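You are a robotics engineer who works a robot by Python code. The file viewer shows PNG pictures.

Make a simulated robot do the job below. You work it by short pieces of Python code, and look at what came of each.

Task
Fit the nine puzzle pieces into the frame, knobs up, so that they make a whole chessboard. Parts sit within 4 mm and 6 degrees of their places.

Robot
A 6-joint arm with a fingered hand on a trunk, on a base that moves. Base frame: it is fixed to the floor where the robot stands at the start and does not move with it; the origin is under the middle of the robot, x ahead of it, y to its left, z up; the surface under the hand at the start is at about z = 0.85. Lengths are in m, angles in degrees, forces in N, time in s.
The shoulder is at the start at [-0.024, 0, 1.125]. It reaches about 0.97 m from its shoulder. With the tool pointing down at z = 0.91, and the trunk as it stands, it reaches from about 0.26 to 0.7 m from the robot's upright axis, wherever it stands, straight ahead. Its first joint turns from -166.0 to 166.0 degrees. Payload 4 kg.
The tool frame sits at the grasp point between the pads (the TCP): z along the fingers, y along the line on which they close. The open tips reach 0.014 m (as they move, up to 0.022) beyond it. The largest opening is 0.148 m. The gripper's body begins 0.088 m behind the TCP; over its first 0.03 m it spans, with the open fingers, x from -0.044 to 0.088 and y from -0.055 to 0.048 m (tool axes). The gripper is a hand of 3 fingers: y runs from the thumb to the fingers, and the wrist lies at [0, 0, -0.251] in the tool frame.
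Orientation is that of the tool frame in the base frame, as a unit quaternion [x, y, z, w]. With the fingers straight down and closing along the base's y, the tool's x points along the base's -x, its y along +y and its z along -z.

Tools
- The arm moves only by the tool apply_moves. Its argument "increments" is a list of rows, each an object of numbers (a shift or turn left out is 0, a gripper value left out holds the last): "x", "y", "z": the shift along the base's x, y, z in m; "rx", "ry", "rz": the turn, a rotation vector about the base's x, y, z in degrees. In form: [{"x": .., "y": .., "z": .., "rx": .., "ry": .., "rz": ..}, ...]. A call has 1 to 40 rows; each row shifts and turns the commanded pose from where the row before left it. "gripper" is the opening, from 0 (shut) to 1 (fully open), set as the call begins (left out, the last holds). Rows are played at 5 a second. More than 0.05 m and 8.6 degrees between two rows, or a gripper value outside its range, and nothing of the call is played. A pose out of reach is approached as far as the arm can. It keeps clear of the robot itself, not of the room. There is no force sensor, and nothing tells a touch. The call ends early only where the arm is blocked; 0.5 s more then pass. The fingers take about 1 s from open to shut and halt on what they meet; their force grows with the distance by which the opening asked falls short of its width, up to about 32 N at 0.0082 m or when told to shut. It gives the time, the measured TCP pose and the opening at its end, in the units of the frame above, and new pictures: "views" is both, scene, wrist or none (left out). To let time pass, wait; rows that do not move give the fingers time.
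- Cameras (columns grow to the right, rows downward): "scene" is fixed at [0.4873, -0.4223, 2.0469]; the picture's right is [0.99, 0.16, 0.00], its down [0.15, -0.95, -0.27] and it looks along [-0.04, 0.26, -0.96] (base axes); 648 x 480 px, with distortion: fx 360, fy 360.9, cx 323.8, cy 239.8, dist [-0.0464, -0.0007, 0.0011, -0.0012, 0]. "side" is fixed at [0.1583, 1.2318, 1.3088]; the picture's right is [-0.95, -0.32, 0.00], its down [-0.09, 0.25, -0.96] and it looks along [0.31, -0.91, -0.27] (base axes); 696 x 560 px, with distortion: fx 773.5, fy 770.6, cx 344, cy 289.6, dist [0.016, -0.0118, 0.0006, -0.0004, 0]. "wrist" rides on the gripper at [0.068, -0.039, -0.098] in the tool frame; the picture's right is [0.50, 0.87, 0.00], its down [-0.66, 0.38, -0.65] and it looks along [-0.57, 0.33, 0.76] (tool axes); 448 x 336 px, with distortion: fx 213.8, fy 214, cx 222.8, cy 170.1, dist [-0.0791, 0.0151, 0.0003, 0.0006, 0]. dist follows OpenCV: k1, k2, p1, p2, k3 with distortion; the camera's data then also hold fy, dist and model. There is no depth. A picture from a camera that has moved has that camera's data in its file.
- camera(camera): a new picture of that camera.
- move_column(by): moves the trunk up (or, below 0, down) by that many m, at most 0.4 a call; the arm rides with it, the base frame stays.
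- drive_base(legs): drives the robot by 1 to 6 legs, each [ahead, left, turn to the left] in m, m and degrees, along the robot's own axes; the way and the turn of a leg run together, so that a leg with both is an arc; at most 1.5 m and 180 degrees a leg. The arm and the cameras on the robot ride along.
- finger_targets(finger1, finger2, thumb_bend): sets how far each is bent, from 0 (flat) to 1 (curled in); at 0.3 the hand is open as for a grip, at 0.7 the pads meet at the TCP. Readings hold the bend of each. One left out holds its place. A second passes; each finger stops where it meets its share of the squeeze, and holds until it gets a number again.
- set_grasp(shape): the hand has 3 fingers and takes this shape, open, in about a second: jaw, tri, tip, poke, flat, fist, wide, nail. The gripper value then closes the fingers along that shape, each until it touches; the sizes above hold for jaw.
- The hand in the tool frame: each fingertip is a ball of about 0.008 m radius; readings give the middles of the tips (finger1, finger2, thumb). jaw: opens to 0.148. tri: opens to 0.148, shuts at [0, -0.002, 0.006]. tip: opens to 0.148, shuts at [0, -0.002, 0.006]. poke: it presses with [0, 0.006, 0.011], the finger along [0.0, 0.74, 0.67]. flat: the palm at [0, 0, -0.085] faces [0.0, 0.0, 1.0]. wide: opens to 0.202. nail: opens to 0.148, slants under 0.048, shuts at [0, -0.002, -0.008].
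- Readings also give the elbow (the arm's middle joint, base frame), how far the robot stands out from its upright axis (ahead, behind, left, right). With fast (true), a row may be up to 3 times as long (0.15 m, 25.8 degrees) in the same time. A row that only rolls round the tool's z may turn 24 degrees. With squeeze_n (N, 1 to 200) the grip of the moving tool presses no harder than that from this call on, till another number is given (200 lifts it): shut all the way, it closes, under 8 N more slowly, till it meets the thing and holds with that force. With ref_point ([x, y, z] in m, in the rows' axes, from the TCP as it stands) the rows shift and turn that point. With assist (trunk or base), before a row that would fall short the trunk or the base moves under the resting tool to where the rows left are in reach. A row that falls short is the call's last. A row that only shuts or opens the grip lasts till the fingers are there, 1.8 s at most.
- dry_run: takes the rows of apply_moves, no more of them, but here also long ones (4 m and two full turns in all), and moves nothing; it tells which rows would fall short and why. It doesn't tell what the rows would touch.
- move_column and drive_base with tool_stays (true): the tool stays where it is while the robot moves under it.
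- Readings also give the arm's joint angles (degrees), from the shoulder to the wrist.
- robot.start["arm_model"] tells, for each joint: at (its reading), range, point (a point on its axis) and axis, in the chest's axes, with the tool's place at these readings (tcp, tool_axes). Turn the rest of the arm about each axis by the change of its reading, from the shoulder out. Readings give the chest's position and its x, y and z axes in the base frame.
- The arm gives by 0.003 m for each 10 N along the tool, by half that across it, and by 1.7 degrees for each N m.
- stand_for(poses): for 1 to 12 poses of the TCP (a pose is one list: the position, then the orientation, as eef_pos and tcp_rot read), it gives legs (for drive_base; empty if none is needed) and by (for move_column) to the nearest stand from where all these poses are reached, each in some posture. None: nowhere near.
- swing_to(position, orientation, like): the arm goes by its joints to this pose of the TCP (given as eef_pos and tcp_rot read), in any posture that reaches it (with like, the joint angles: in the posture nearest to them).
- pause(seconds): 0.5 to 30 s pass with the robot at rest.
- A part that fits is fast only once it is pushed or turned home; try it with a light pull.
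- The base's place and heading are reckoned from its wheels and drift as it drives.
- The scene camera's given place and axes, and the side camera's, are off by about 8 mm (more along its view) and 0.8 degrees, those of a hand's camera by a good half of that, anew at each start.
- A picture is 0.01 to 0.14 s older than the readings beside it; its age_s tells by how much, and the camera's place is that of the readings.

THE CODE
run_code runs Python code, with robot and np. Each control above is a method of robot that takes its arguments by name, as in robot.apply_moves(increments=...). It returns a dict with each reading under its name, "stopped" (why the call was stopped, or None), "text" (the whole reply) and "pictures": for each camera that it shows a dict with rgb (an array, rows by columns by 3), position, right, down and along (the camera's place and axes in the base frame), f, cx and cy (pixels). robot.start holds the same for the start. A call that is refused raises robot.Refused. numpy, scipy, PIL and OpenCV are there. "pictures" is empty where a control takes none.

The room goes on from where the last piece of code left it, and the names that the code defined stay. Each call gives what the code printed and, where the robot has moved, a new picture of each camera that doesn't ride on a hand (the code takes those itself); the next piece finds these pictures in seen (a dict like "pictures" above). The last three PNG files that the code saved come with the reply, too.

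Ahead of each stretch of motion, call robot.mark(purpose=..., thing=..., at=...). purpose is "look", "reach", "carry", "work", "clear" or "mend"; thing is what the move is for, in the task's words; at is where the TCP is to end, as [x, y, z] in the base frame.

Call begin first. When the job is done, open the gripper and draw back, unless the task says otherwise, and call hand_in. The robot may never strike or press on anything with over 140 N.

Request:
begin()

```text
The code runs in /workdir/runs/start0.
time: 0.0
eef_pos: [0.3113, -0.1478, 1.1744]
tcp_rot: [0.0, 1.0, -0.001, 0.0]
opening: 0.1479
shape: jaw
bend: [0.3, 0.3, 0.3]
fingertips: [[0.0714, 0.0406, 0.0055], [-0.0711, 0.0416, 0.0069], [-0.0004, -0.0821, 0.0058]]
joint angles: [26.7, -8.4, 0.0, 110.2, 3.6, 71.4, -117.7]
elbow: [0.0103, 0.0054, 1.5007]
trunk travel left (down, up): [-0.275, 0.042]
robot x, y, heading: [-0.0021, -0.0019, 0.2]
stands out: [0.395, 0.278, 0.355, 0.26]
chest position: [-0.0536, -0.0004, 1.1292]
chest axes: [[0.9912, 0.0, -0.1322], [0.0, 1.0, 0.0], [0.1322, 0.0, 0.9912]]
at 0 s; pictures: scene, side
```

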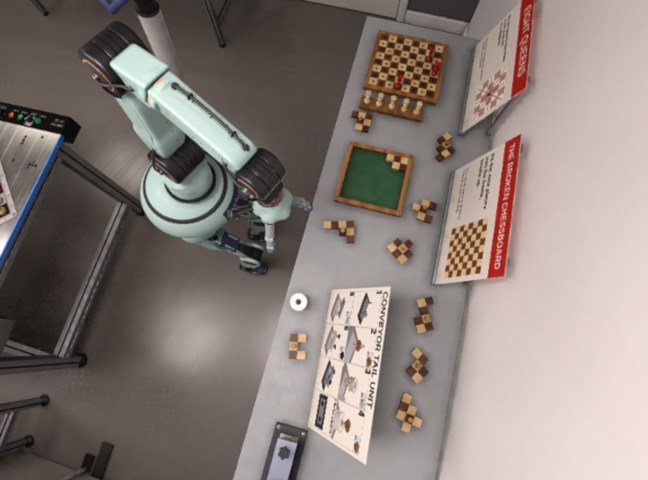

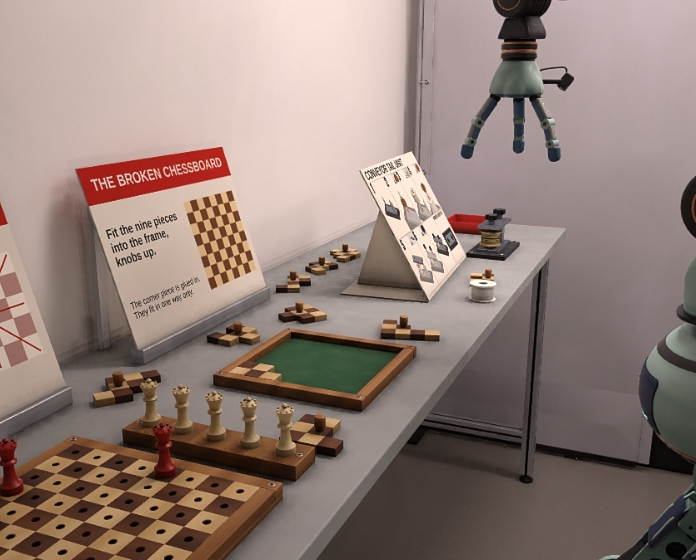

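```python
import cv2, json
from PIL import Image
print({k:v for k,v in robot.start.items() if k not in('pictures',)})
for k,p in robot.start['pictures'].items():
    print(k,{a:b for a,b in p.items() if a!='rgb'})
r=robot.camera(camera='wrist')
w0=r['pictures']['wrist']
print({a:b for a,b in w0.items() if a!='rgb'})
Image.fromarray(w0['rgb']).resize((1344,1008),Image.LANCZOS).save('w.png')
sc=robot.start['pictures']['scene']['rgb']
Image.fromarray(sc[90:280,300:480]).resize((1080,1140),Image.LANCZOS).save('a.png')
Image.fromarray(sc[270:450,270:460]).resize((1140,1080),Image.LANCZOS).save('b.png')
```

```text
{'stopped': None, 'text': 'time: 0.0\neef_pos: [0.3113, -0.1478, 1.1744]\ntcp_rot: [0.0, 1.0, -0.001, 0.0]\nopening: 0.1479\nshape: jaw\nbend: [0.3, 0.3, 0.3]\nfingertips: [[0.0714, 0.0406, 0.0055], [-0.0711, 0.0416, 0.0069], [-0.0004, -0.0821, 0.0058]]\njoint angles: [26.7, -8.4, 0.0, 110.2, 3.6, 71.4, -117.7]\nelbow: [0.0103, 0.0054, 1.5007]\ntrunk travel left (down, up): [-0.275, 0.042]\nrobot x, y, heading: [-0.0021, -0.0019, 0.2]\nstands out: [0.395, 0.278, 0.355, 0.26]\nchest position: [-0.0536, -0.0004, 1.1292]\nchest axes: [[0.9912, 0.0, -0.1322], [0.0, 1.0, 0.0], [0.1322, 0.0, 0.9912]]', 'time': 0.0, 'eef_pos': [0.3113, -0.1478, 1.1744], 'tcp_rot': [0.0, 1.0, -0.001, 0.0], 'opening': 0.1479, 'shape': 'jaw', 'bend': [0.3, 0.3, 0.3], 'fingertips': [[0.0714, 0.0406, 0.0055], [-0.0711, 0.0416, 0.0069], [-0.0004, -0.0821, 0.0058]], 'joint angles': [26.7, -8.4, 0.0, 110.2, 3.6, 71.4, -117.7], 'elbow': [0.0103, 0.0054, 1.5007], 'trunk travel left (down, up)': [-0.275, 0.042], 'robot x, y, heading': [-0.0021, -0.0019, 0.2], 'stands out': [0.395, 0.278, 0.355, 0.26], 'chest position': [-0.0536, -0.0004, 1.1292], 'chest axes': [[0.9912, 0.0, -0.1322], [0.0, 1.0, 0.0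], [0.1322, 0.0, 0.9912]], 'arm_model': {'at': [26.73, -8.41, 0.0, 110.19, 3.59, 71.44, -117.67], 'range': [[-164.0, 164.0], [-84.0, 118.0], [0.0, 0.0], [2.0, 147.0], [-164.0, 164.0], [-115.0, 115.0], [-172.0, 172.0]], 'point': [[0.03, 0.0, -0.1675], [0.03, 0.0, 0.0], [0.0153, 0.0074, 0.1111], [0.0147, 0.0077, 0.3759], [0.1183, -0.0445, 0.3906], [0.3238, -0.148, 0.3426], [0.3331, -0.148, 0.2732]], 'axis': [[0.0, 0.0, -1.0], [0.4498, 0.8931, 0.0], [0.0, 0.0, 0.0], [0.4498, 0.8931, 0.0], [0.8743, -0.4403, -0.2043], [0.4604, 0.8856, 0.0613], [0.1324, -0.0002, -0.9912]], 'slides': [False, False, False, False, False, False, False], 'tcp': [0.357, -0.148, 0.0941], 'tool_axes': [[-0.9912, 0.0, -0.1324], [0.0, 1.0, -0.0002], [0.1324, -0.0002, -0.9912]]}}
scene {'position': array([ 0.4873, -0.4223,  2.0469]), 'right': array([0.9873, 0.1589, 0.    ]), 'down': array([ 0.1531, -0.9513, -0.2677]), 'along': array([-0.0425,  0.2643, -0.9635]), 'f': 360.0, 'cx': 323.8, 'cy': 239.8, 'fy': 360.9, 'dist': array([-0.0464, -0.0007,  0.0011, -0.0012,  0.    ]), 'model': 'radial', 'age_s': 0.1}
wrist {'position': array([ 0.2445, -0.1872,  1.2719]), 'right': array([-5.015e-01,  8.651e-01, -3.000e-04]), 'down': array([0.6549, 0.3799, 0.6533]), 'along': array([ 0.5653,  0.3275, -0.7571]), 'f': 213.8, 'cx': 222.8, 'cy': 170.1, 'fy': 214.0, 'dist': array([-0.0791,  0.0151,  0.0003,  0.0006,  0.    ]), 'model': 'radial', 'age_s': 0.12}
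side {'position': array([0.1583, 1.2318, 1.3088]), 'right': array([-0.9459, -0.3245,  0.    ]), 'down': array([-0.0868,  0.2529, -0.9636]), 'along': array([ 0.3127, -0.9115, -0.2674]), 'f': 773.5, 'cx': 344.0, 'cy': 289.6, 'fy': 770.6, 'dist': array([ 0.016 , -0.0118,  0.0006, -0.0004,  0.    ]), 'model': 'radial', 'age_s': 0.115}
{'position': array([ 0.2445, -0.1872,  1.2719]), 'right': array([-5.015e-01,  8.651e-01, -3.000e-04]), 'down': array([0.6549, 0.3799, 0.6533]), 'along': array([ 0.5653,  0.3275, -0.7571]), 'f': 213.8, 'cx': 222.8, 'cy': 170.1, 'fy': 214.0, 'dist': array([-0.0791,  0.0151,  0.0003,  0.0006,  0.    ]), 'model': 'radial', 'age_s': 0.12}
at 0 s; pictures: w.png, a.png, b.png
```

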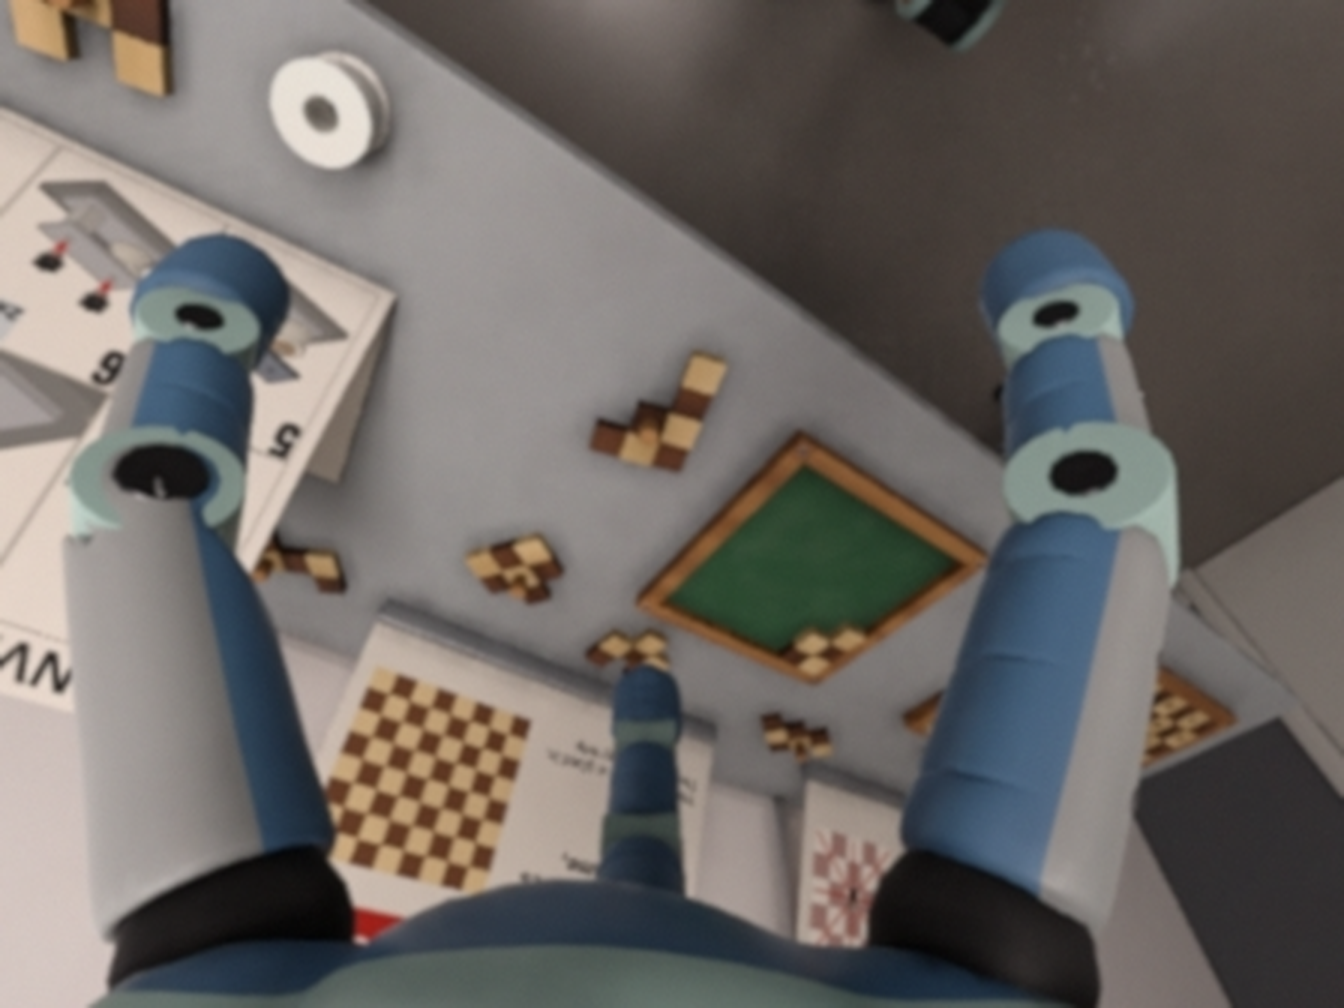

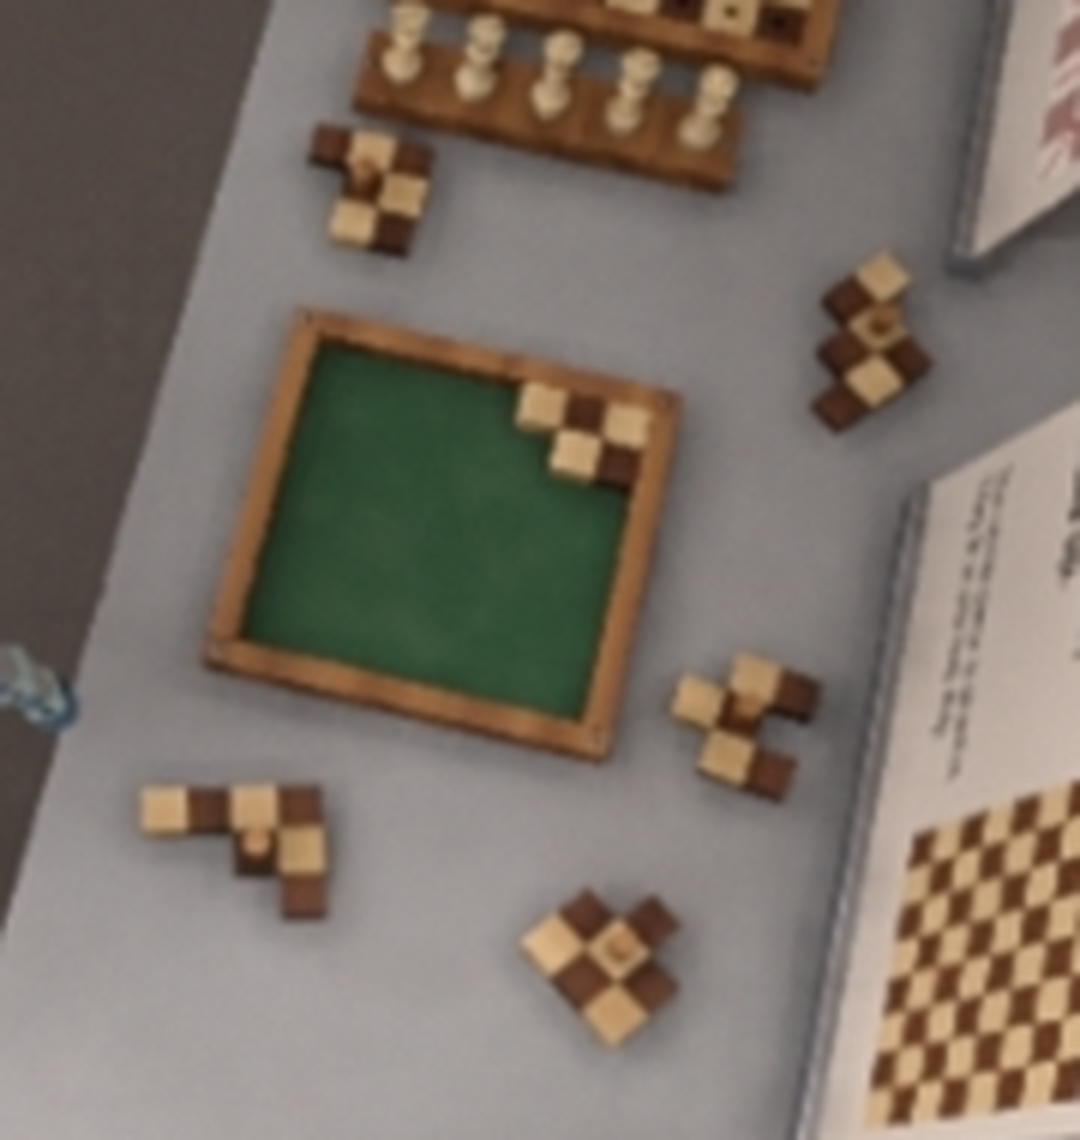

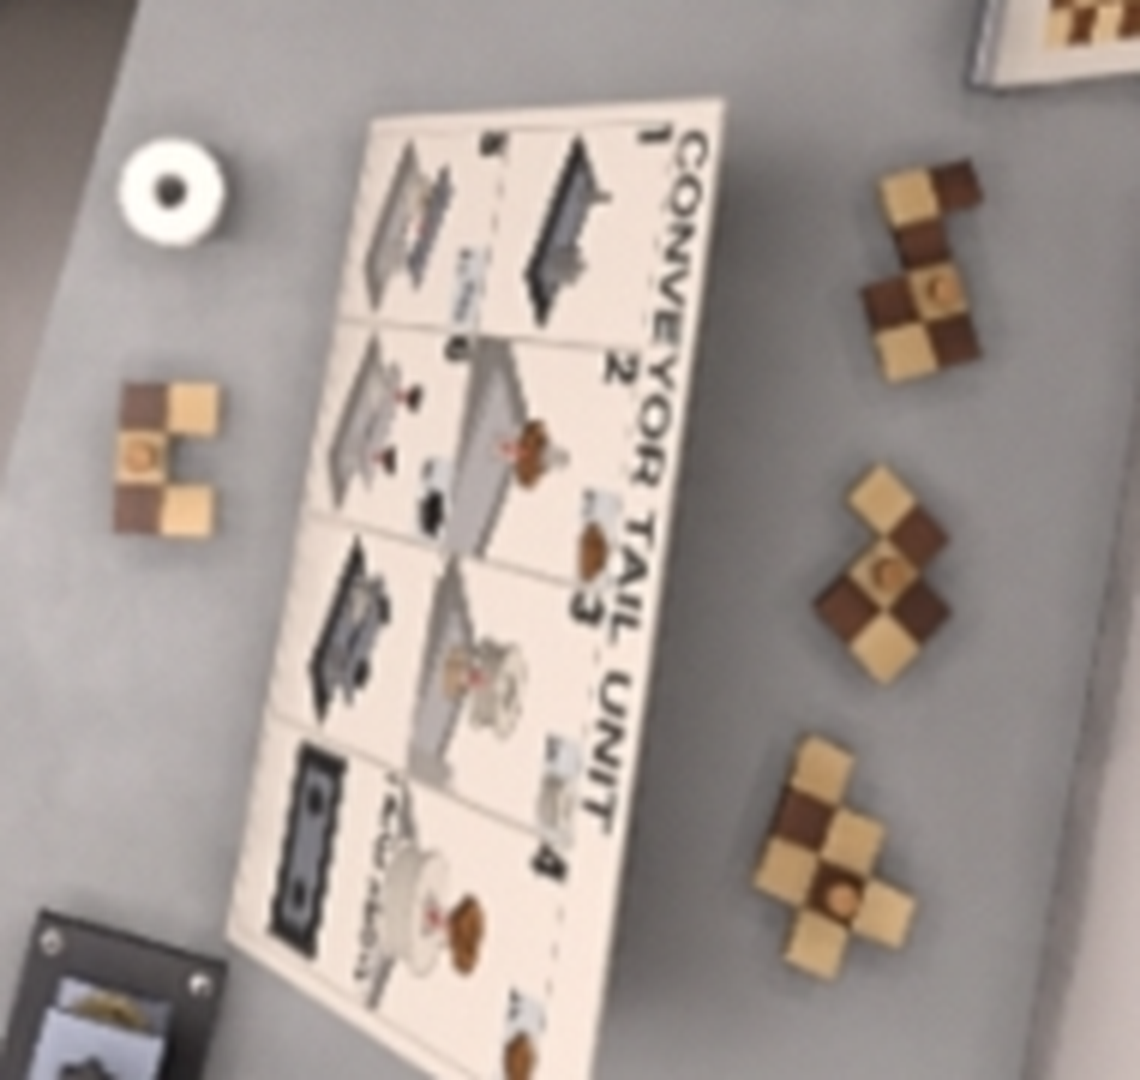

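```python
from scipy.spatial.transform import Rotation as Rot
def camR(p): return np.array([p['right'],p['down'],p['along']],float)
def proj(p,X):
    X=np.asarray(X,float); sh=X.shape[:-1]
    c=(X.reshape(-1,3)-p['position'])@camR(p).T
    x=c[:,0]/c[:,2]; y=c[:,1]/c[:,2]
    k1,k2,p1,p2,k3=p['dist']; r2=x*x+y*y
    f=1+k1*r2+k2*r2**2+k3*r2**3
    xd=x*f+2*p1*x*y+p2*(r2+2*x*x); yd=y*f+p1*(r2+2*y*y)+2*p2*x*y
    return np.stack([p['f']*xd+p['cx'],p['fy']*yd+p['cy']],-1).reshape(sh+(2,))
def ray(p,uv):
    uv=np.asarray(uv,float).reshape(-1,1,2)
    K=np.array([[p['f'],0,p['cx']],[0,p['fy'],p['cy']],[0,0,1]])
    n=cv2.undistortPointsIter(uv,K,np.array(p['dist'],float),None,None,(3,50,1e-10)).reshape(-1,2)
    d=np.c_[n,np.ones(len(n))]@camR(p)
    return d/np.linalg.norm(d,axis=1,keepdims=True)
def hit(p,uv,z):
    d=ray(p,uv); t=(z-p['position'][2])/d[:,2]
    return p['position']+d*t[:,None]
def ortho(p,x0,x1,y0,y1,z,res=0.0005,grid=0.05):
    # picture: right=+x, up=+y
    xs=np.arange(x0,x1,res); ys=np.arange(y1,y0,-res)
    X,Y=np.meshgrid(xs,ys)
    uv=proj(p,np.stack([X,Y,np.full_like(X,z)],-1)).astype(np.float32)
    im=cv2.remap(p['rgb'],uv[...,0],uv[...,1],cv2.INTER_CUBIC)
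    im=np.ascontiguousarray(im)
    if grid:
        for gx in np.arange(np.ceil(x0/grid)*grid,x1,grid):
            u=int(round((gx-x0)/res)); cv2.line(im,(u,0),(u,10),(0,255,255),1); cv2.putText(im,'%.2f'%gx,(u-14,24),0,0.4,(0,255,255),1)
        for gy in np.arange(np.ceil(y0/grid)*grid,y1,grid):
            v=int(round((y1-gy)/res)); cv2.line(im,(0,v),(10,v),(0,255,255),1); cv2.putText(im,'%.2f'%gy,(12,v+4),0,0.4,(0,255,255),1)
        for gx in np.arange(np.ceil(x0/grid)*grid,x1,grid):
            for gy in np.arange(np.ceil(y0/grid)*grid,y1,grid):
                cv2.circle(im,(int(round((gx-x0)/res)),int(round((y1-gy)/res))),1,(0,255,255),-1)
    return im
def save(im,n): Image.fromarray(im).save(n)
S0=robot.start['pictures']['scene']; D0=robot.start['pictures']['side']
save(ortho(S0,0.35,0.95,-0.2,0.5,0.86,0.0006),'a.png')
save(ortho(S0,0.30,0.95,-0.75,-0.15,0.86,0.0006),'b.png')
save(ortho(D0,0.35,0.95,-0.2,0.5,0.86,0.0006),'c.png')
```

```text
at 0 s; pictures: a.png, b.png, c.png
```

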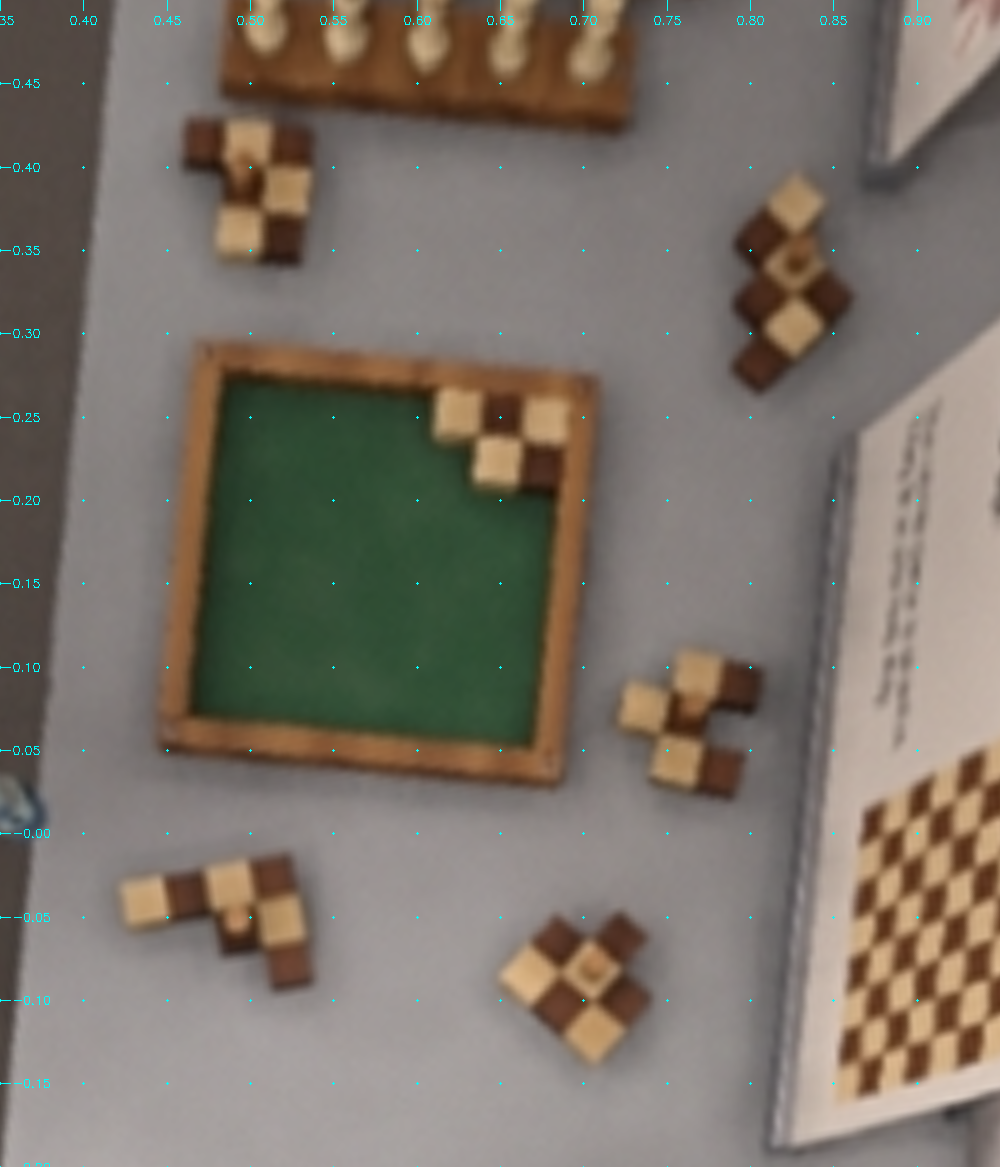

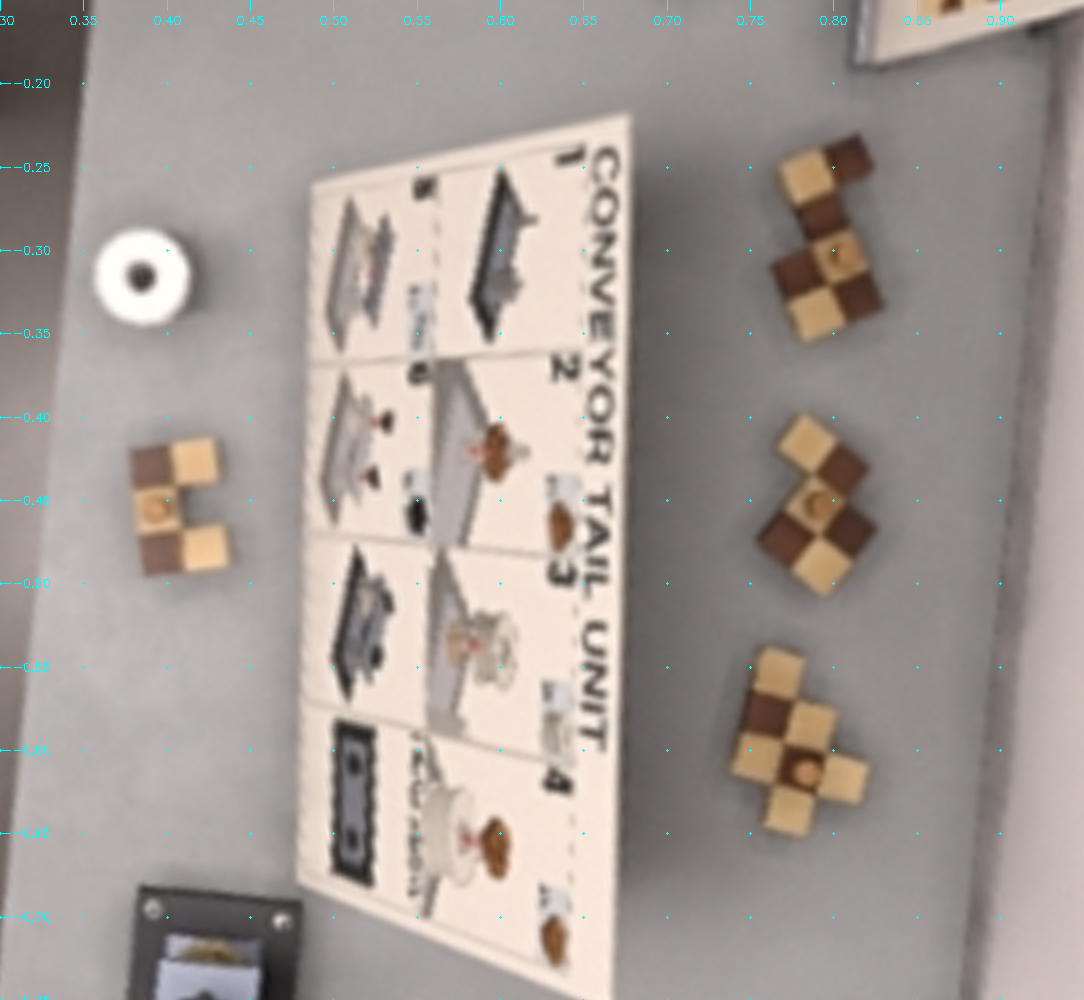

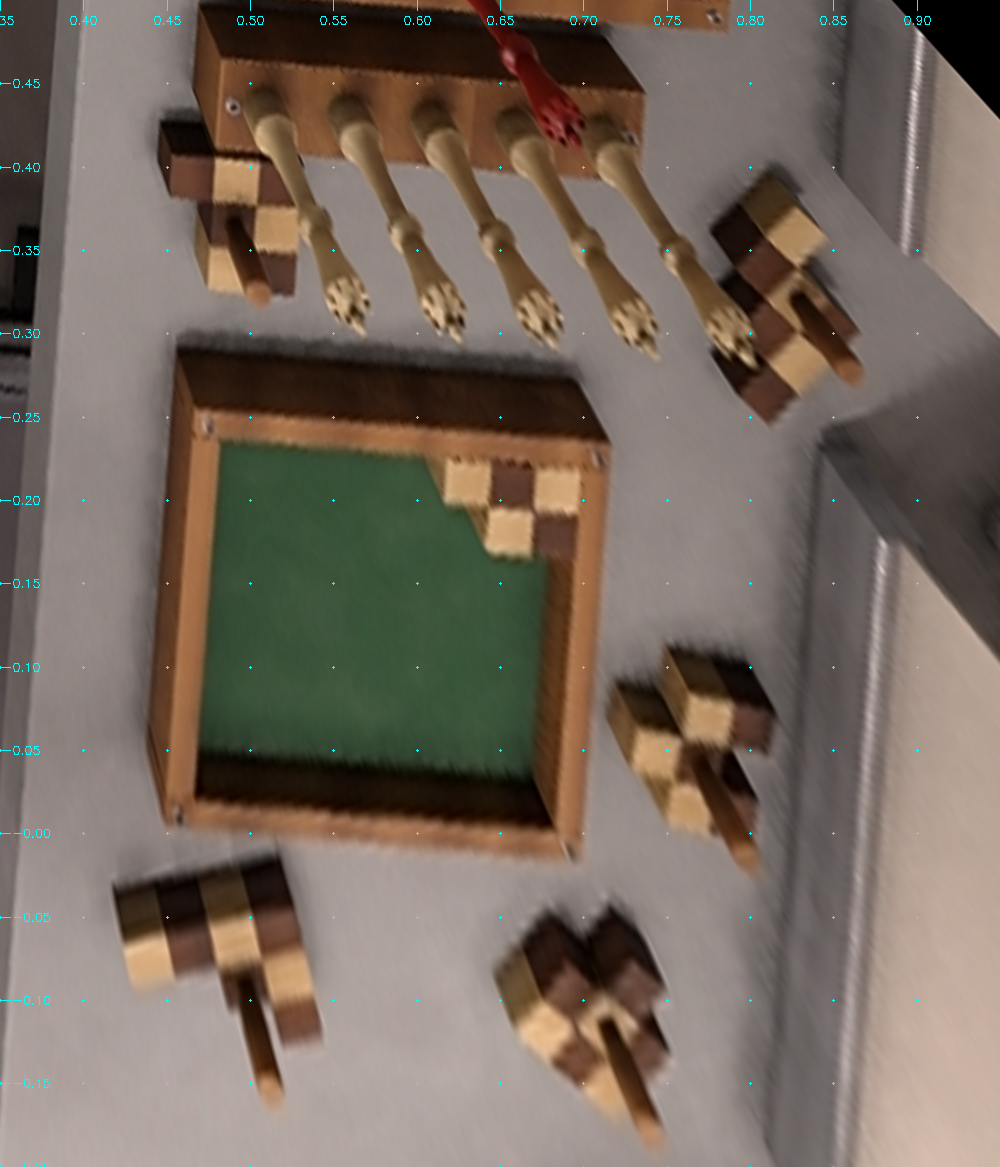

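```python
P={
'A':dict(c=[(0,0),(1,0),(0,1),(-1,1),(1,1),(0,-1),(1,-1)],light=False,p=(0.495,0.385),a=-4),
'B':dict(c=[(0,0),(0,1),(1,1),(-1,0),(0,-1),(-1,-1),(-2,-1)],light=True,p=(0.827,0.340),a=45),
'C':dict(c=[(0,0),(-1,0),(0,1),(1,1),(0,-1),(1,-1)],light=False,p=(0.762,0.070),a=-12),
'D':dict(c=[(0,0),(1,0),(1,-1),(0,1),(1,1),(-1,1),(-2,1)],light=False,p=(0.493,-0.058),a=9),
'E':dict(c=[(0,0),(1,0),(0,1),(-1,1),(-1,0),(0,-1),(-1,-1)],light=True,p=(0.704,-0.082),a=48),
'F':dict(c=[(0,0),(0,1),(0,2),(1,2),(-1,0),(-1,-1),(0,-1)],light=True,p=(0.802,-0.303),a=22),
'G':dict(c=[(0,0),(1,0),(1,1),(-1,0),(0,-1),(-1,-1)],light=True,p=(0.789,-0.453),a=50),
'H':dict(c=[(0,0),(1,0),(0,-1),(-1,0),(0,1),(-1,1),(-1,2)],light=False,p=(0.780,-0.612),a=-13),
'I':dict(c=[(0,0),(0,1),(1,1),(0,-1),(1,-1)],light=True,p=(0.394,-0.455),a=6)}
FIX=[(7,7),(6,7),(5,7),(7,6),(6,6)]
def rotc(c,k):
    for _ in range(k%4): c=[(-j,i) for i,j in c]
    return c
pl={}
for n,q in P.items():
    L=[]
    for k in range(4):
        c=rotc(q['c'],k)
        for i in range(8):
            for j in range(8):
                if ((i+j)%2==0)!=q['light']: continue
                s=frozenset((i+a,j+b) for a,b in c)
                if all(0<=a<8 and 0<=b<8 and (a,b) not in FIX for a,b in s): L.append((k,i,j,s))
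    pl[n]=L
sols=[]
def rec(free,left,cur):
    if not left: sols.append(dict(cur)); return
    c=min(free)
    for n in left:
        for k,i,j,s in pl[n]:
            if c in s and s<=free:
                rec(free-s,left-{n},cur+[(n,(k,i,j,s))])
rec(frozenset((i,j) for i in range(8) for j in range(8) if (i,j) not in FIX),frozenset(P),[])
print(len(sols))
for s in sols:
    g=[[' # ']*8 for _ in range(8)]
    for n,(k,i,j,c) in s.items():
        for a,b in c: g[b][a]=' '+n.lower()+' '
        g[j][i]='['+n+']'
    for row in g[::-1]: print(''.join(row))
    print({n:v[:3] for n,v in s.items()})
sd=D0['rgb']
Image.fromarray(sd[230:480,180:520]).resize((1360,1000),Image.LANCZOS).save('a.png')
Image.fromarray(sd[130:350,260:560]).resize((1350,990),Image.LANCZOS).save('b.png')
```

```text
1
 i [I] i  g  g  #  #  # 
 i  c  i  c [G] g  #  # 
 b  c [C] c  g  g  f  f 
 b  b  c  a  a  a [F] f 
 b [B] b  a [A] a  f  d 
 e  e  b  a  h  f  f  d 
 e [E] e  h [H] h [D] d 
 e  e  h  h  h  d  d  d 
{'E': (0, 1, 1), 'B': (3, 1, 3), 'I': (3, 1, 7), 'C': (1, 2, 5), 'H': (1, 4, 1), 'A': (1, 4, 3), 'G': (1, 4, 6), 'D': (3, 6, 1), 'F': (2, 6, 4)}
at 0 s; pictures: a.png, b.png
```

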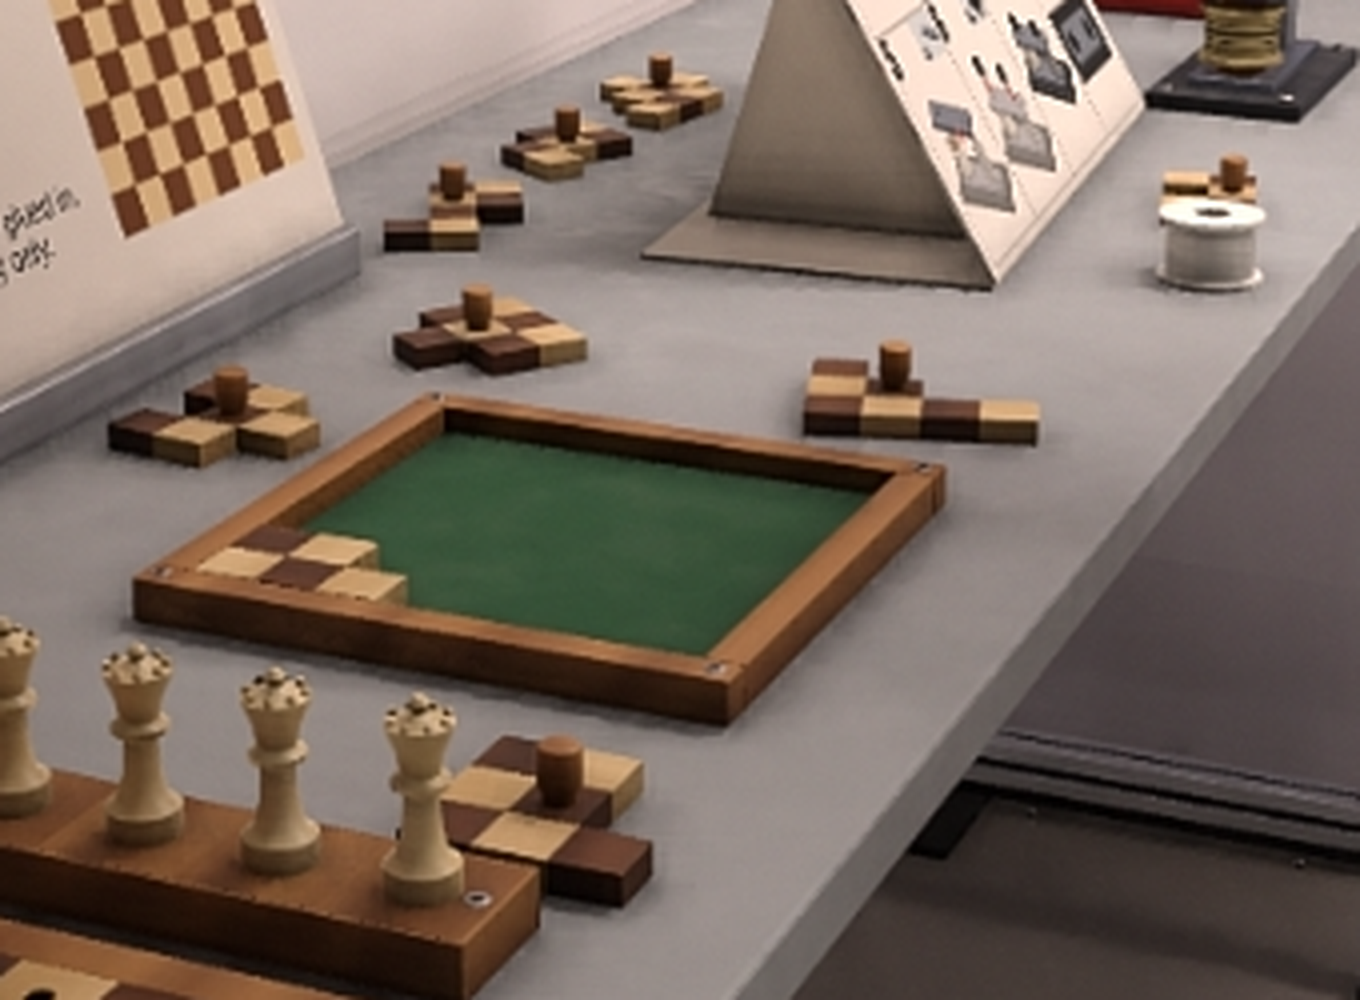

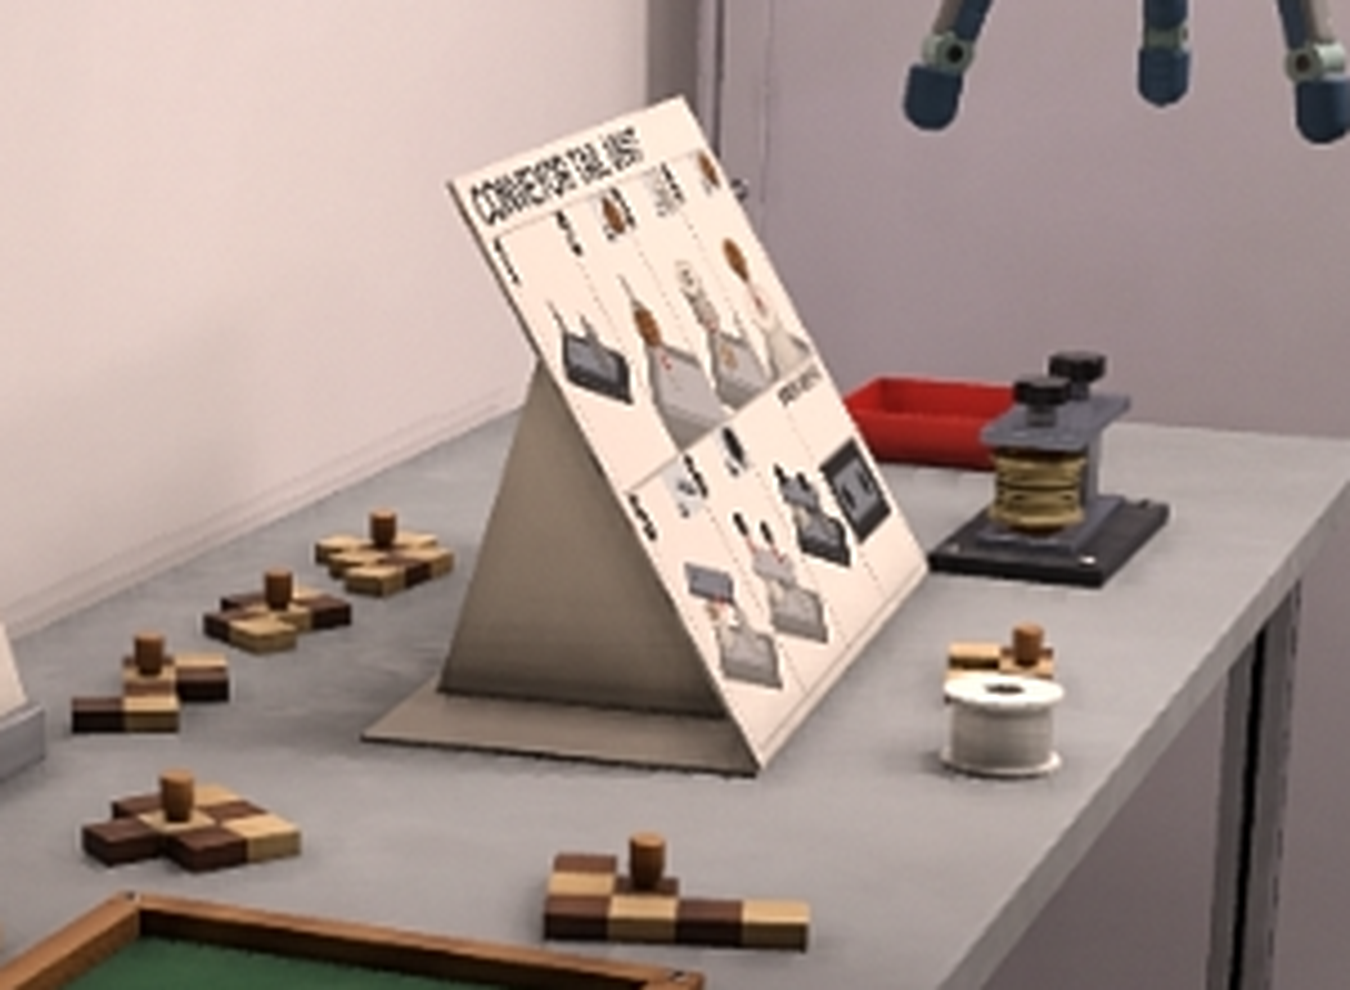

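```python
SOL=sols[0]
Image.fromarray(sc[0:320,60:340]).resize((1120,1280),Image.LANCZOS).save('a.png')
Image.fromarray(sd[0:560,400:696]).resize((740,1400),Image.LANCZOS).save('b.png')
R0=Rot.from_quat([0,1,0,0])
def Rz(a): return Rot.from_euler('z',a,degrees=True)
def quat(yaw): return list((Rz(yaw)*R0).as_quat())
for n,q in P.items():
    print(n,robot.stand_for(poses=[[*q['p'],0.88]+quat(0),[0.575,0.158,0.89]+quat(0)]))
print(robot.stand_for(poses=[[*q['p'],0.88]+quat(0) for q in P.values()]))
print(robot.stand_for(poses=[[*P[n]['p'],0.88]+quat(0) for n in 'ABCDEI']))
print(robot.stand_for(poses=[[*P[n]['p'],0.88]+quat(0) for n in 'FGHI']+[[0.6,0.22,0.89]+quat(0)]))
```

```text
A {'stopped': None, 'text': 'legs: [[0.075, 0.075, 0.0]]\nby: 0.0', 'legs': [[0.075, 0.075, 0.0]], 'by': 0.0, 'pictures': {}}
B {'stopped': None, 'text': 'legs: [[0.3, 0.225, 0.0]]\nby: -0.1', 'legs': [[0.3, 0.225, 0.0]], 'by': -0.1, 'pictures': {}}
C {'stopped': None, 'text': 'legs: [[0.225, 0.0, 0.0]]\nby: 0.0', 'legs': [[0.225, 0.0, 0.0]], 'by': 0.0, 'pictures': {}}
D {'stopped': None, 'text': 'legs: [[0.075, 0.0, 0.0]]\nby: 0.0', 'legs': [[0.075, 0.0, 0.0]], 'by': 0.0, 'pictures': {}}
E {'stopped': None, 'text': 'legs: [[0.15, -0.075, 0.0]]\nby: 0.0', 'legs': [[0.15, -0.075, 0.0]], 'by': 0.0, 'pictures': {}}
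F {'stopped': None, 'text': 'legs: [[0.3, -0.15, 0.0]]\nby: -0.1', 'legs': [[0.3, -0.15, 0.0]], 'by': -0.1, 'pictures': {}}
G {'stopped': None, 'text': 'legs: [[0.3, -0.225, 0.0]]\nby: -0.1', 'legs': [[0.3, -0.225, 0.0]], 'by': -0.1, 'pictures': {}}
H {'stopped': None, 'text': 'legs: [[0.375, -0.3, 0.0]]\nby: -0.2', 'legs': [[0.375, -0.3, 0.0]], 'by': -0.2, 'pictures': {}}
I {'stopped': None, 'text': 'legs: [[0.075, 0.0, 0.0]]\nby: 0.0', 'legs': [[0.075, 0.0, 0.0]], 'by': 0.0, 'pictures': {}}
{'stopped': None, 'text': 'legs: None\nby: None', 'legs': None, 'by': None, 'pictures': {}}
{'stopped': None, 'text': 'legs: [[0.225, 0.075, 0.0]]\nby: 0.0', 'legs': [[0.225, 0.075, 0.0]], 'by': 0.0, 'pictures': {}}
{'stopped': None, 'text': 'legs: [[0.3, -0.225, 0.0]]\nby: -0.1', 'legs': [[0.3, -0.225, 0.0]], 'by': -0.1, 'pictures': {}}
at 0 s; pictures: scene, side, a.png, b.png
```

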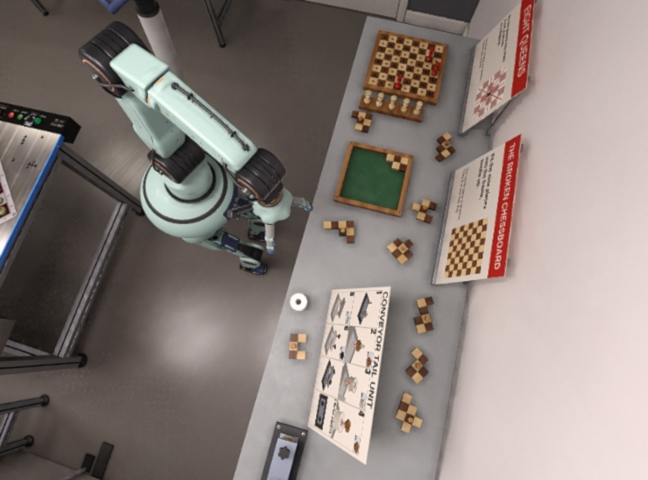

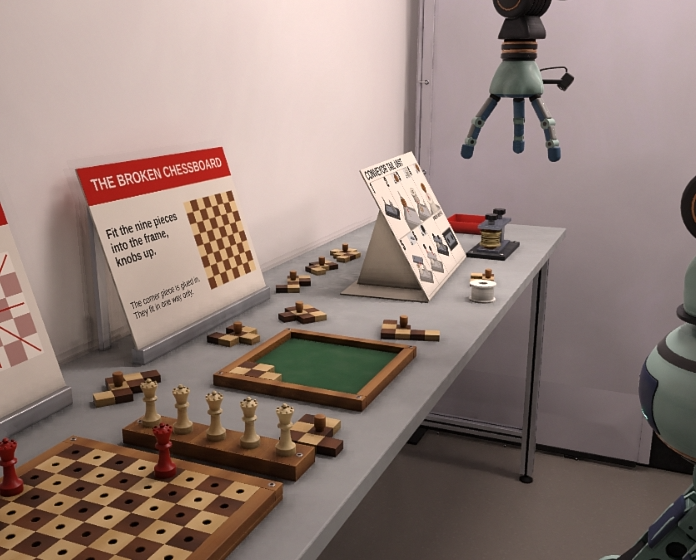

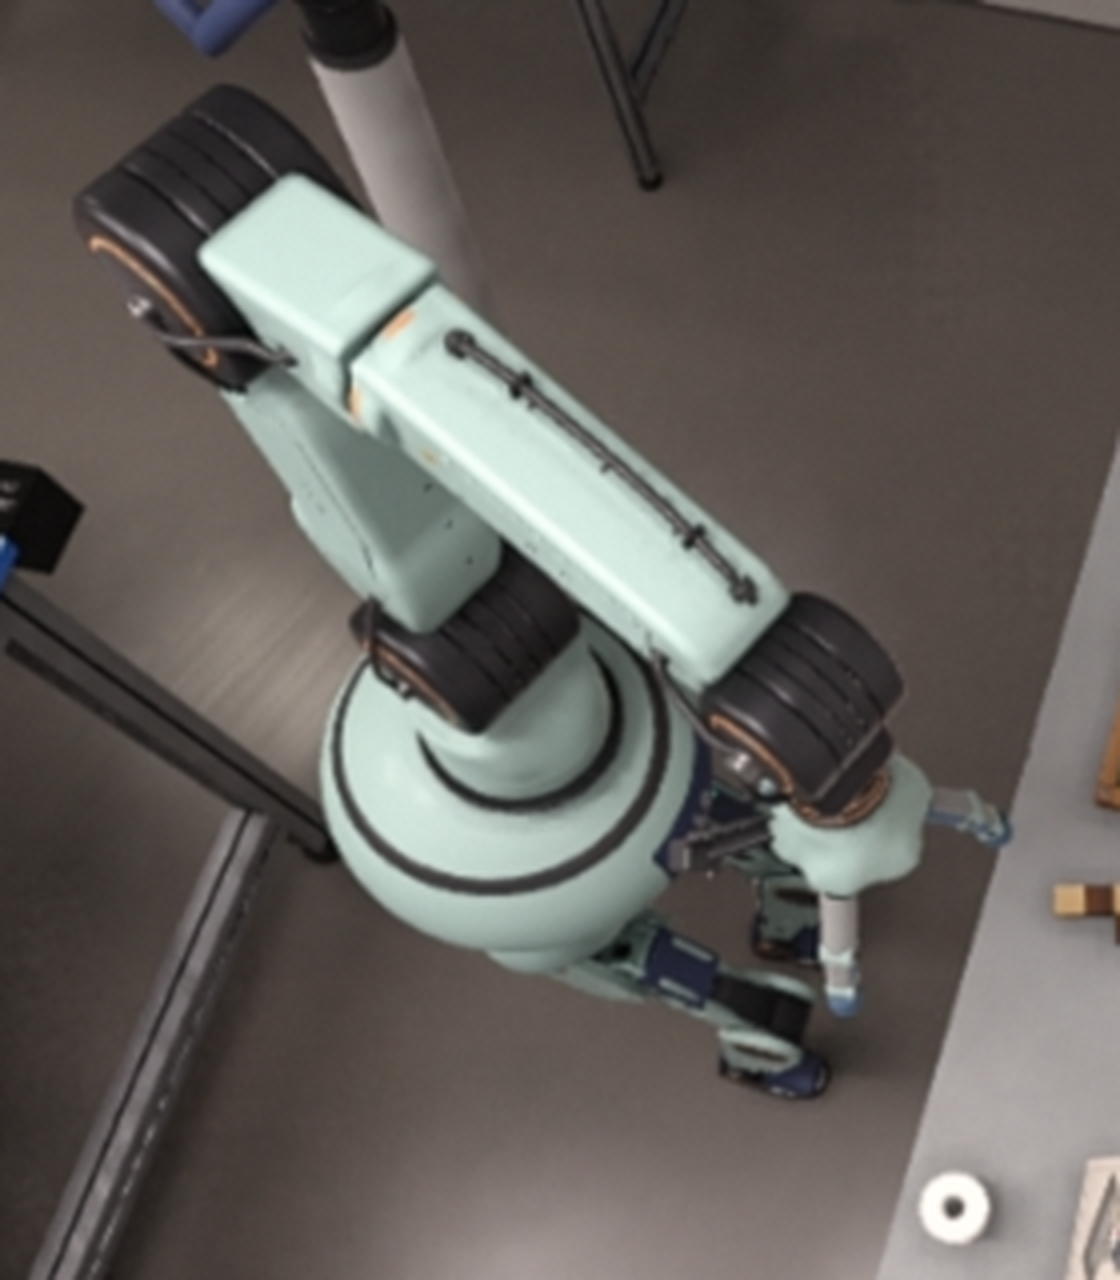

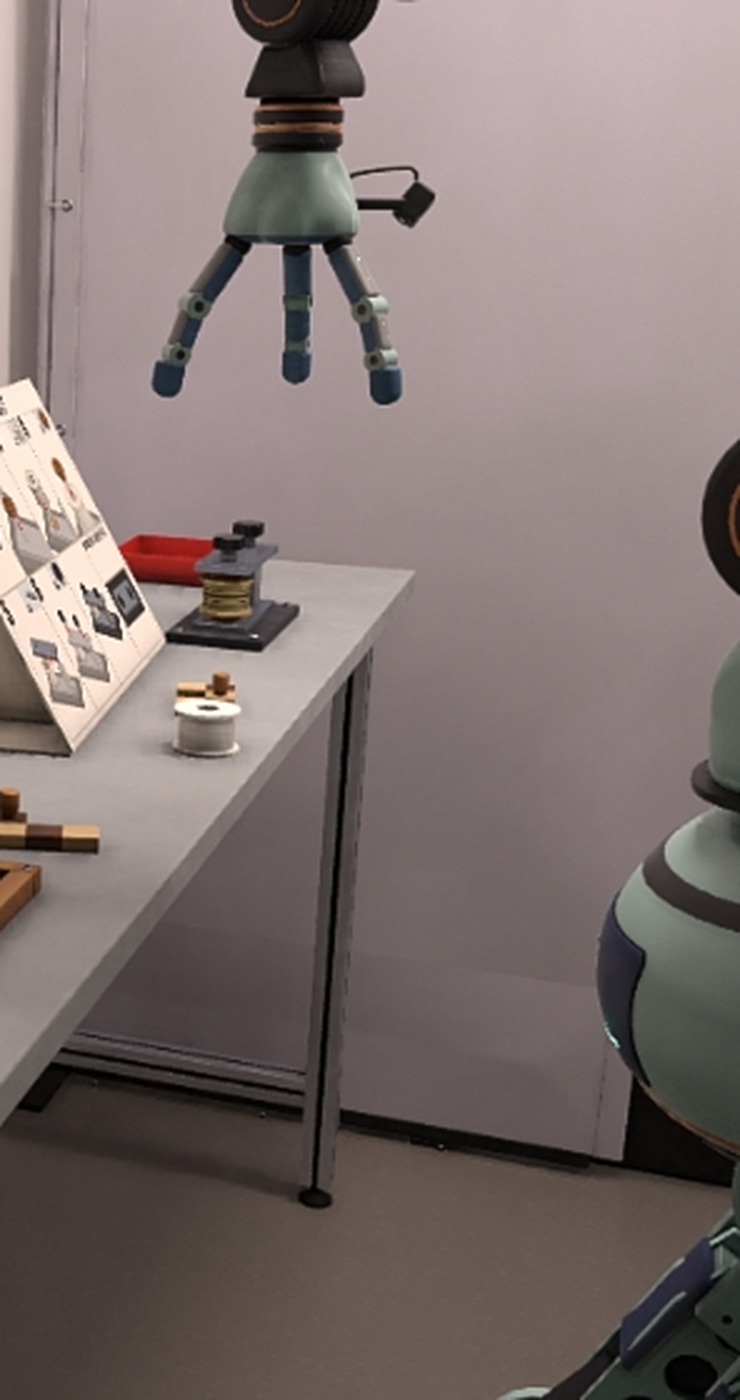

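```python
def tri(obs):
    A=np.zeros((3,3));b=np.zeros(3)
    for p,uv in obs:
        d=ray(p,uv)[0];M=np.eye(3)-np.outer(d,d);A+=M;b+=M@p['position']
    X=np.linalg.solve(A,b)
    return X.round(4),[np.round(proj(p,X)-uv,1) for p,uv in obs]
def zp(U,V,s,u0,v0): return np.array([(U+.5)/s-.5+u0,(V+.5)/s-.5+v0])
sa=lambda U,V: zp(U,V,6,300,90); sb=lambda U,V: zp(U,V,6,270,270)
da=lambda U,V: zp(U,V,4,180,230); db=lambda U,V: zp(U,V,4.5,260,130); ww=lambda U,V: zp(U,V,3,0,0)
print('screw NL',tri([(S0,sa(308,320)),(D0,da(717,667))]))
print('screw',tri([(S0,sa(672,403)),(D0,da(163,572))]))
print('screw',tri([(S0,sa(597,748)),(D0,da(435,397)),(w0,ww(652,600))]))
print('screw',tri([(S0,sa(216,652)),(D0,da(922,467)),(w0,ww(803,450))]))
print('knobD',tri([(S0,sa(257,842)),(D0,da(895,346)),(w0,ww(647,435))]))
print('sign top near',tri([(S0,sb(724,98)),(D0,db(452,181))]))
print('sign top far',tri([(S0,(366,463)),(D0,db(682,96))]))
print('sign bot near',tri([(S0,sb(373,120)),(D0,db(757,768)),(w0,ww(397,294))]))
print('sign bot far',tri([(S0,sb(226,938)),(D0,db(928,565))]))
print('sign foot',hit(D0,[db(362,740),db(438,692)],0.85))
print('BC sign top',tri([(S0,(521,135)),(D0,(77,168))]),tri([(S0,(505,277)),(D0,(223,147))]))
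print('BC sign foot',hit(S0,[(433,283),(452,172)],0.86))
print('queen0',tri([(S0,sa(410,12)),(D0,da(420,705))]),'queen4',tri([(S0,sa(718,76)),(D0,da(5,630))]))
print('table edge',hit(S0,[(367,17),(322,165),(293,270),(234,479)],0.85))
print('wall',hit(S0,[(469,290),(438,479)],0.85))
# trunk sphere
for uv in [(639,385),(650,350),(655,435),(670,330),(680,455)]:
    d=ray(D0,uv)[0]; t=(0-D0['position'][1])/d[1]; print(uv,(D0['position']+t*d).round(3))
for z in (0.8,0.85): print(hit(S0,[zp(320,770,4,60,0),zp(715,790,4,60,0),zp(510,950,4,60,0)],z))
```

```text
screw NL (array([0.47  , 0.2765, 0.8751]), [array([-1.5,  0.2]), array([-4. , -0.7])])
screw (array([0.6963, 0.256 , 0.8748]), [array([-1.4,  0.4]), array([-3.2, -1.1])])
screw (array([0.6716, 0.0333, 0.8665]), [array([-2.2, -0.1]), array([1.1, 4.9]), array([-2.2,  4.4])])
screw (array([0.4472, 0.0503, 0.871 ]), [array([-1.6,  1.2]), array([0.2, 2.1]), array([0.1, 3.7])])
knobD (array([ 0.488 , -0.0647,  0.8849]), [array([-1.6,  1.3]), array([0.8, 2.1]), array([0.2, 4.2])])
sign top near (array([ 0.6359, -0.2632,  1.125 ]), [array([ 0.4, -0.1]), array([0.5, 0.1])])
sign top far (array([ 0.6314, -0.6779,  1.1262]), [array([ 1.8, -0.1]), array([1.6, 0.2])])
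sign bot near (array([ 0.4854, -0.262 ,  0.861 ]), [array([-0.8,  0.3]), array([1.8, 1.7]), array([-0.7,  3.7])])
sign bot far (array([ 0.4826, -0.6767,  0.8696]), [array([ 1.4, -0. ]), array([ 1.6, -0. ])])
sign foot [[ 0.69113806 -0.294976    0.85      ]
 [ 0.6841384  -0.39211952  0.85      ]]
BC sign top (array([0.9505, 0.2108, 1.1677]), [array([ 0.3, -0.2]), array([0.5, 0.4])]) (array([ 0.9115, -0.2035,  1.1675]), [array([ 0.2, -0.1]), array([0.2, 0.1])])
BC sign foot [[ 0.81769058 -0.18579791  0.86      ]
 [ 0.85586174  0.23042834  0.86      ]]
queen0 (array([0.503 , 0.4607, 0.9344]), [array([-1.6,  0.4]), array([-5.1, -1.3])]) queen4 (array([0.6763, 0.4348, 0.9328]), [array([-6.6,  2.8]), array([-18.1,  -7.2])])
table edge [[ 0.46079288  0.9095641   0.85      ]
 [ 0.38286704  0.18573985  0.85      ]
 [ 0.34870475 -0.21459096  0.85      ]
 [ 0.28858019 -0.8619552   0.85      ]]
wall [[ 0.94301322 -0.18835821  0.85      ]
 [ 0.88831365 -0.76764125  0.85      ]]
(639, 385) [0.087 0.    0.835]
(650, 350) [0.077 0.    0.895]
(655, 435) [0.055 0.    0.753]
(670, 330) [0.052 0.    0.931]
(680, 455) [0.016 0.    0.724]
[[-0.28442974 -0.00614809  0.8       ]
 [ 0.09176013  0.03189646  0.8       ]
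 [-0.05809069 -0.14880012  0.8       ]]
[[-0.2534838  -0.02283555  0.85      ]
 [ 0.10762106  0.01368343  0.85      ]
 [-0.03622083 -0.15976731  0.85      ]]
at 0 s; pictures: none, as the robot has not moved
```

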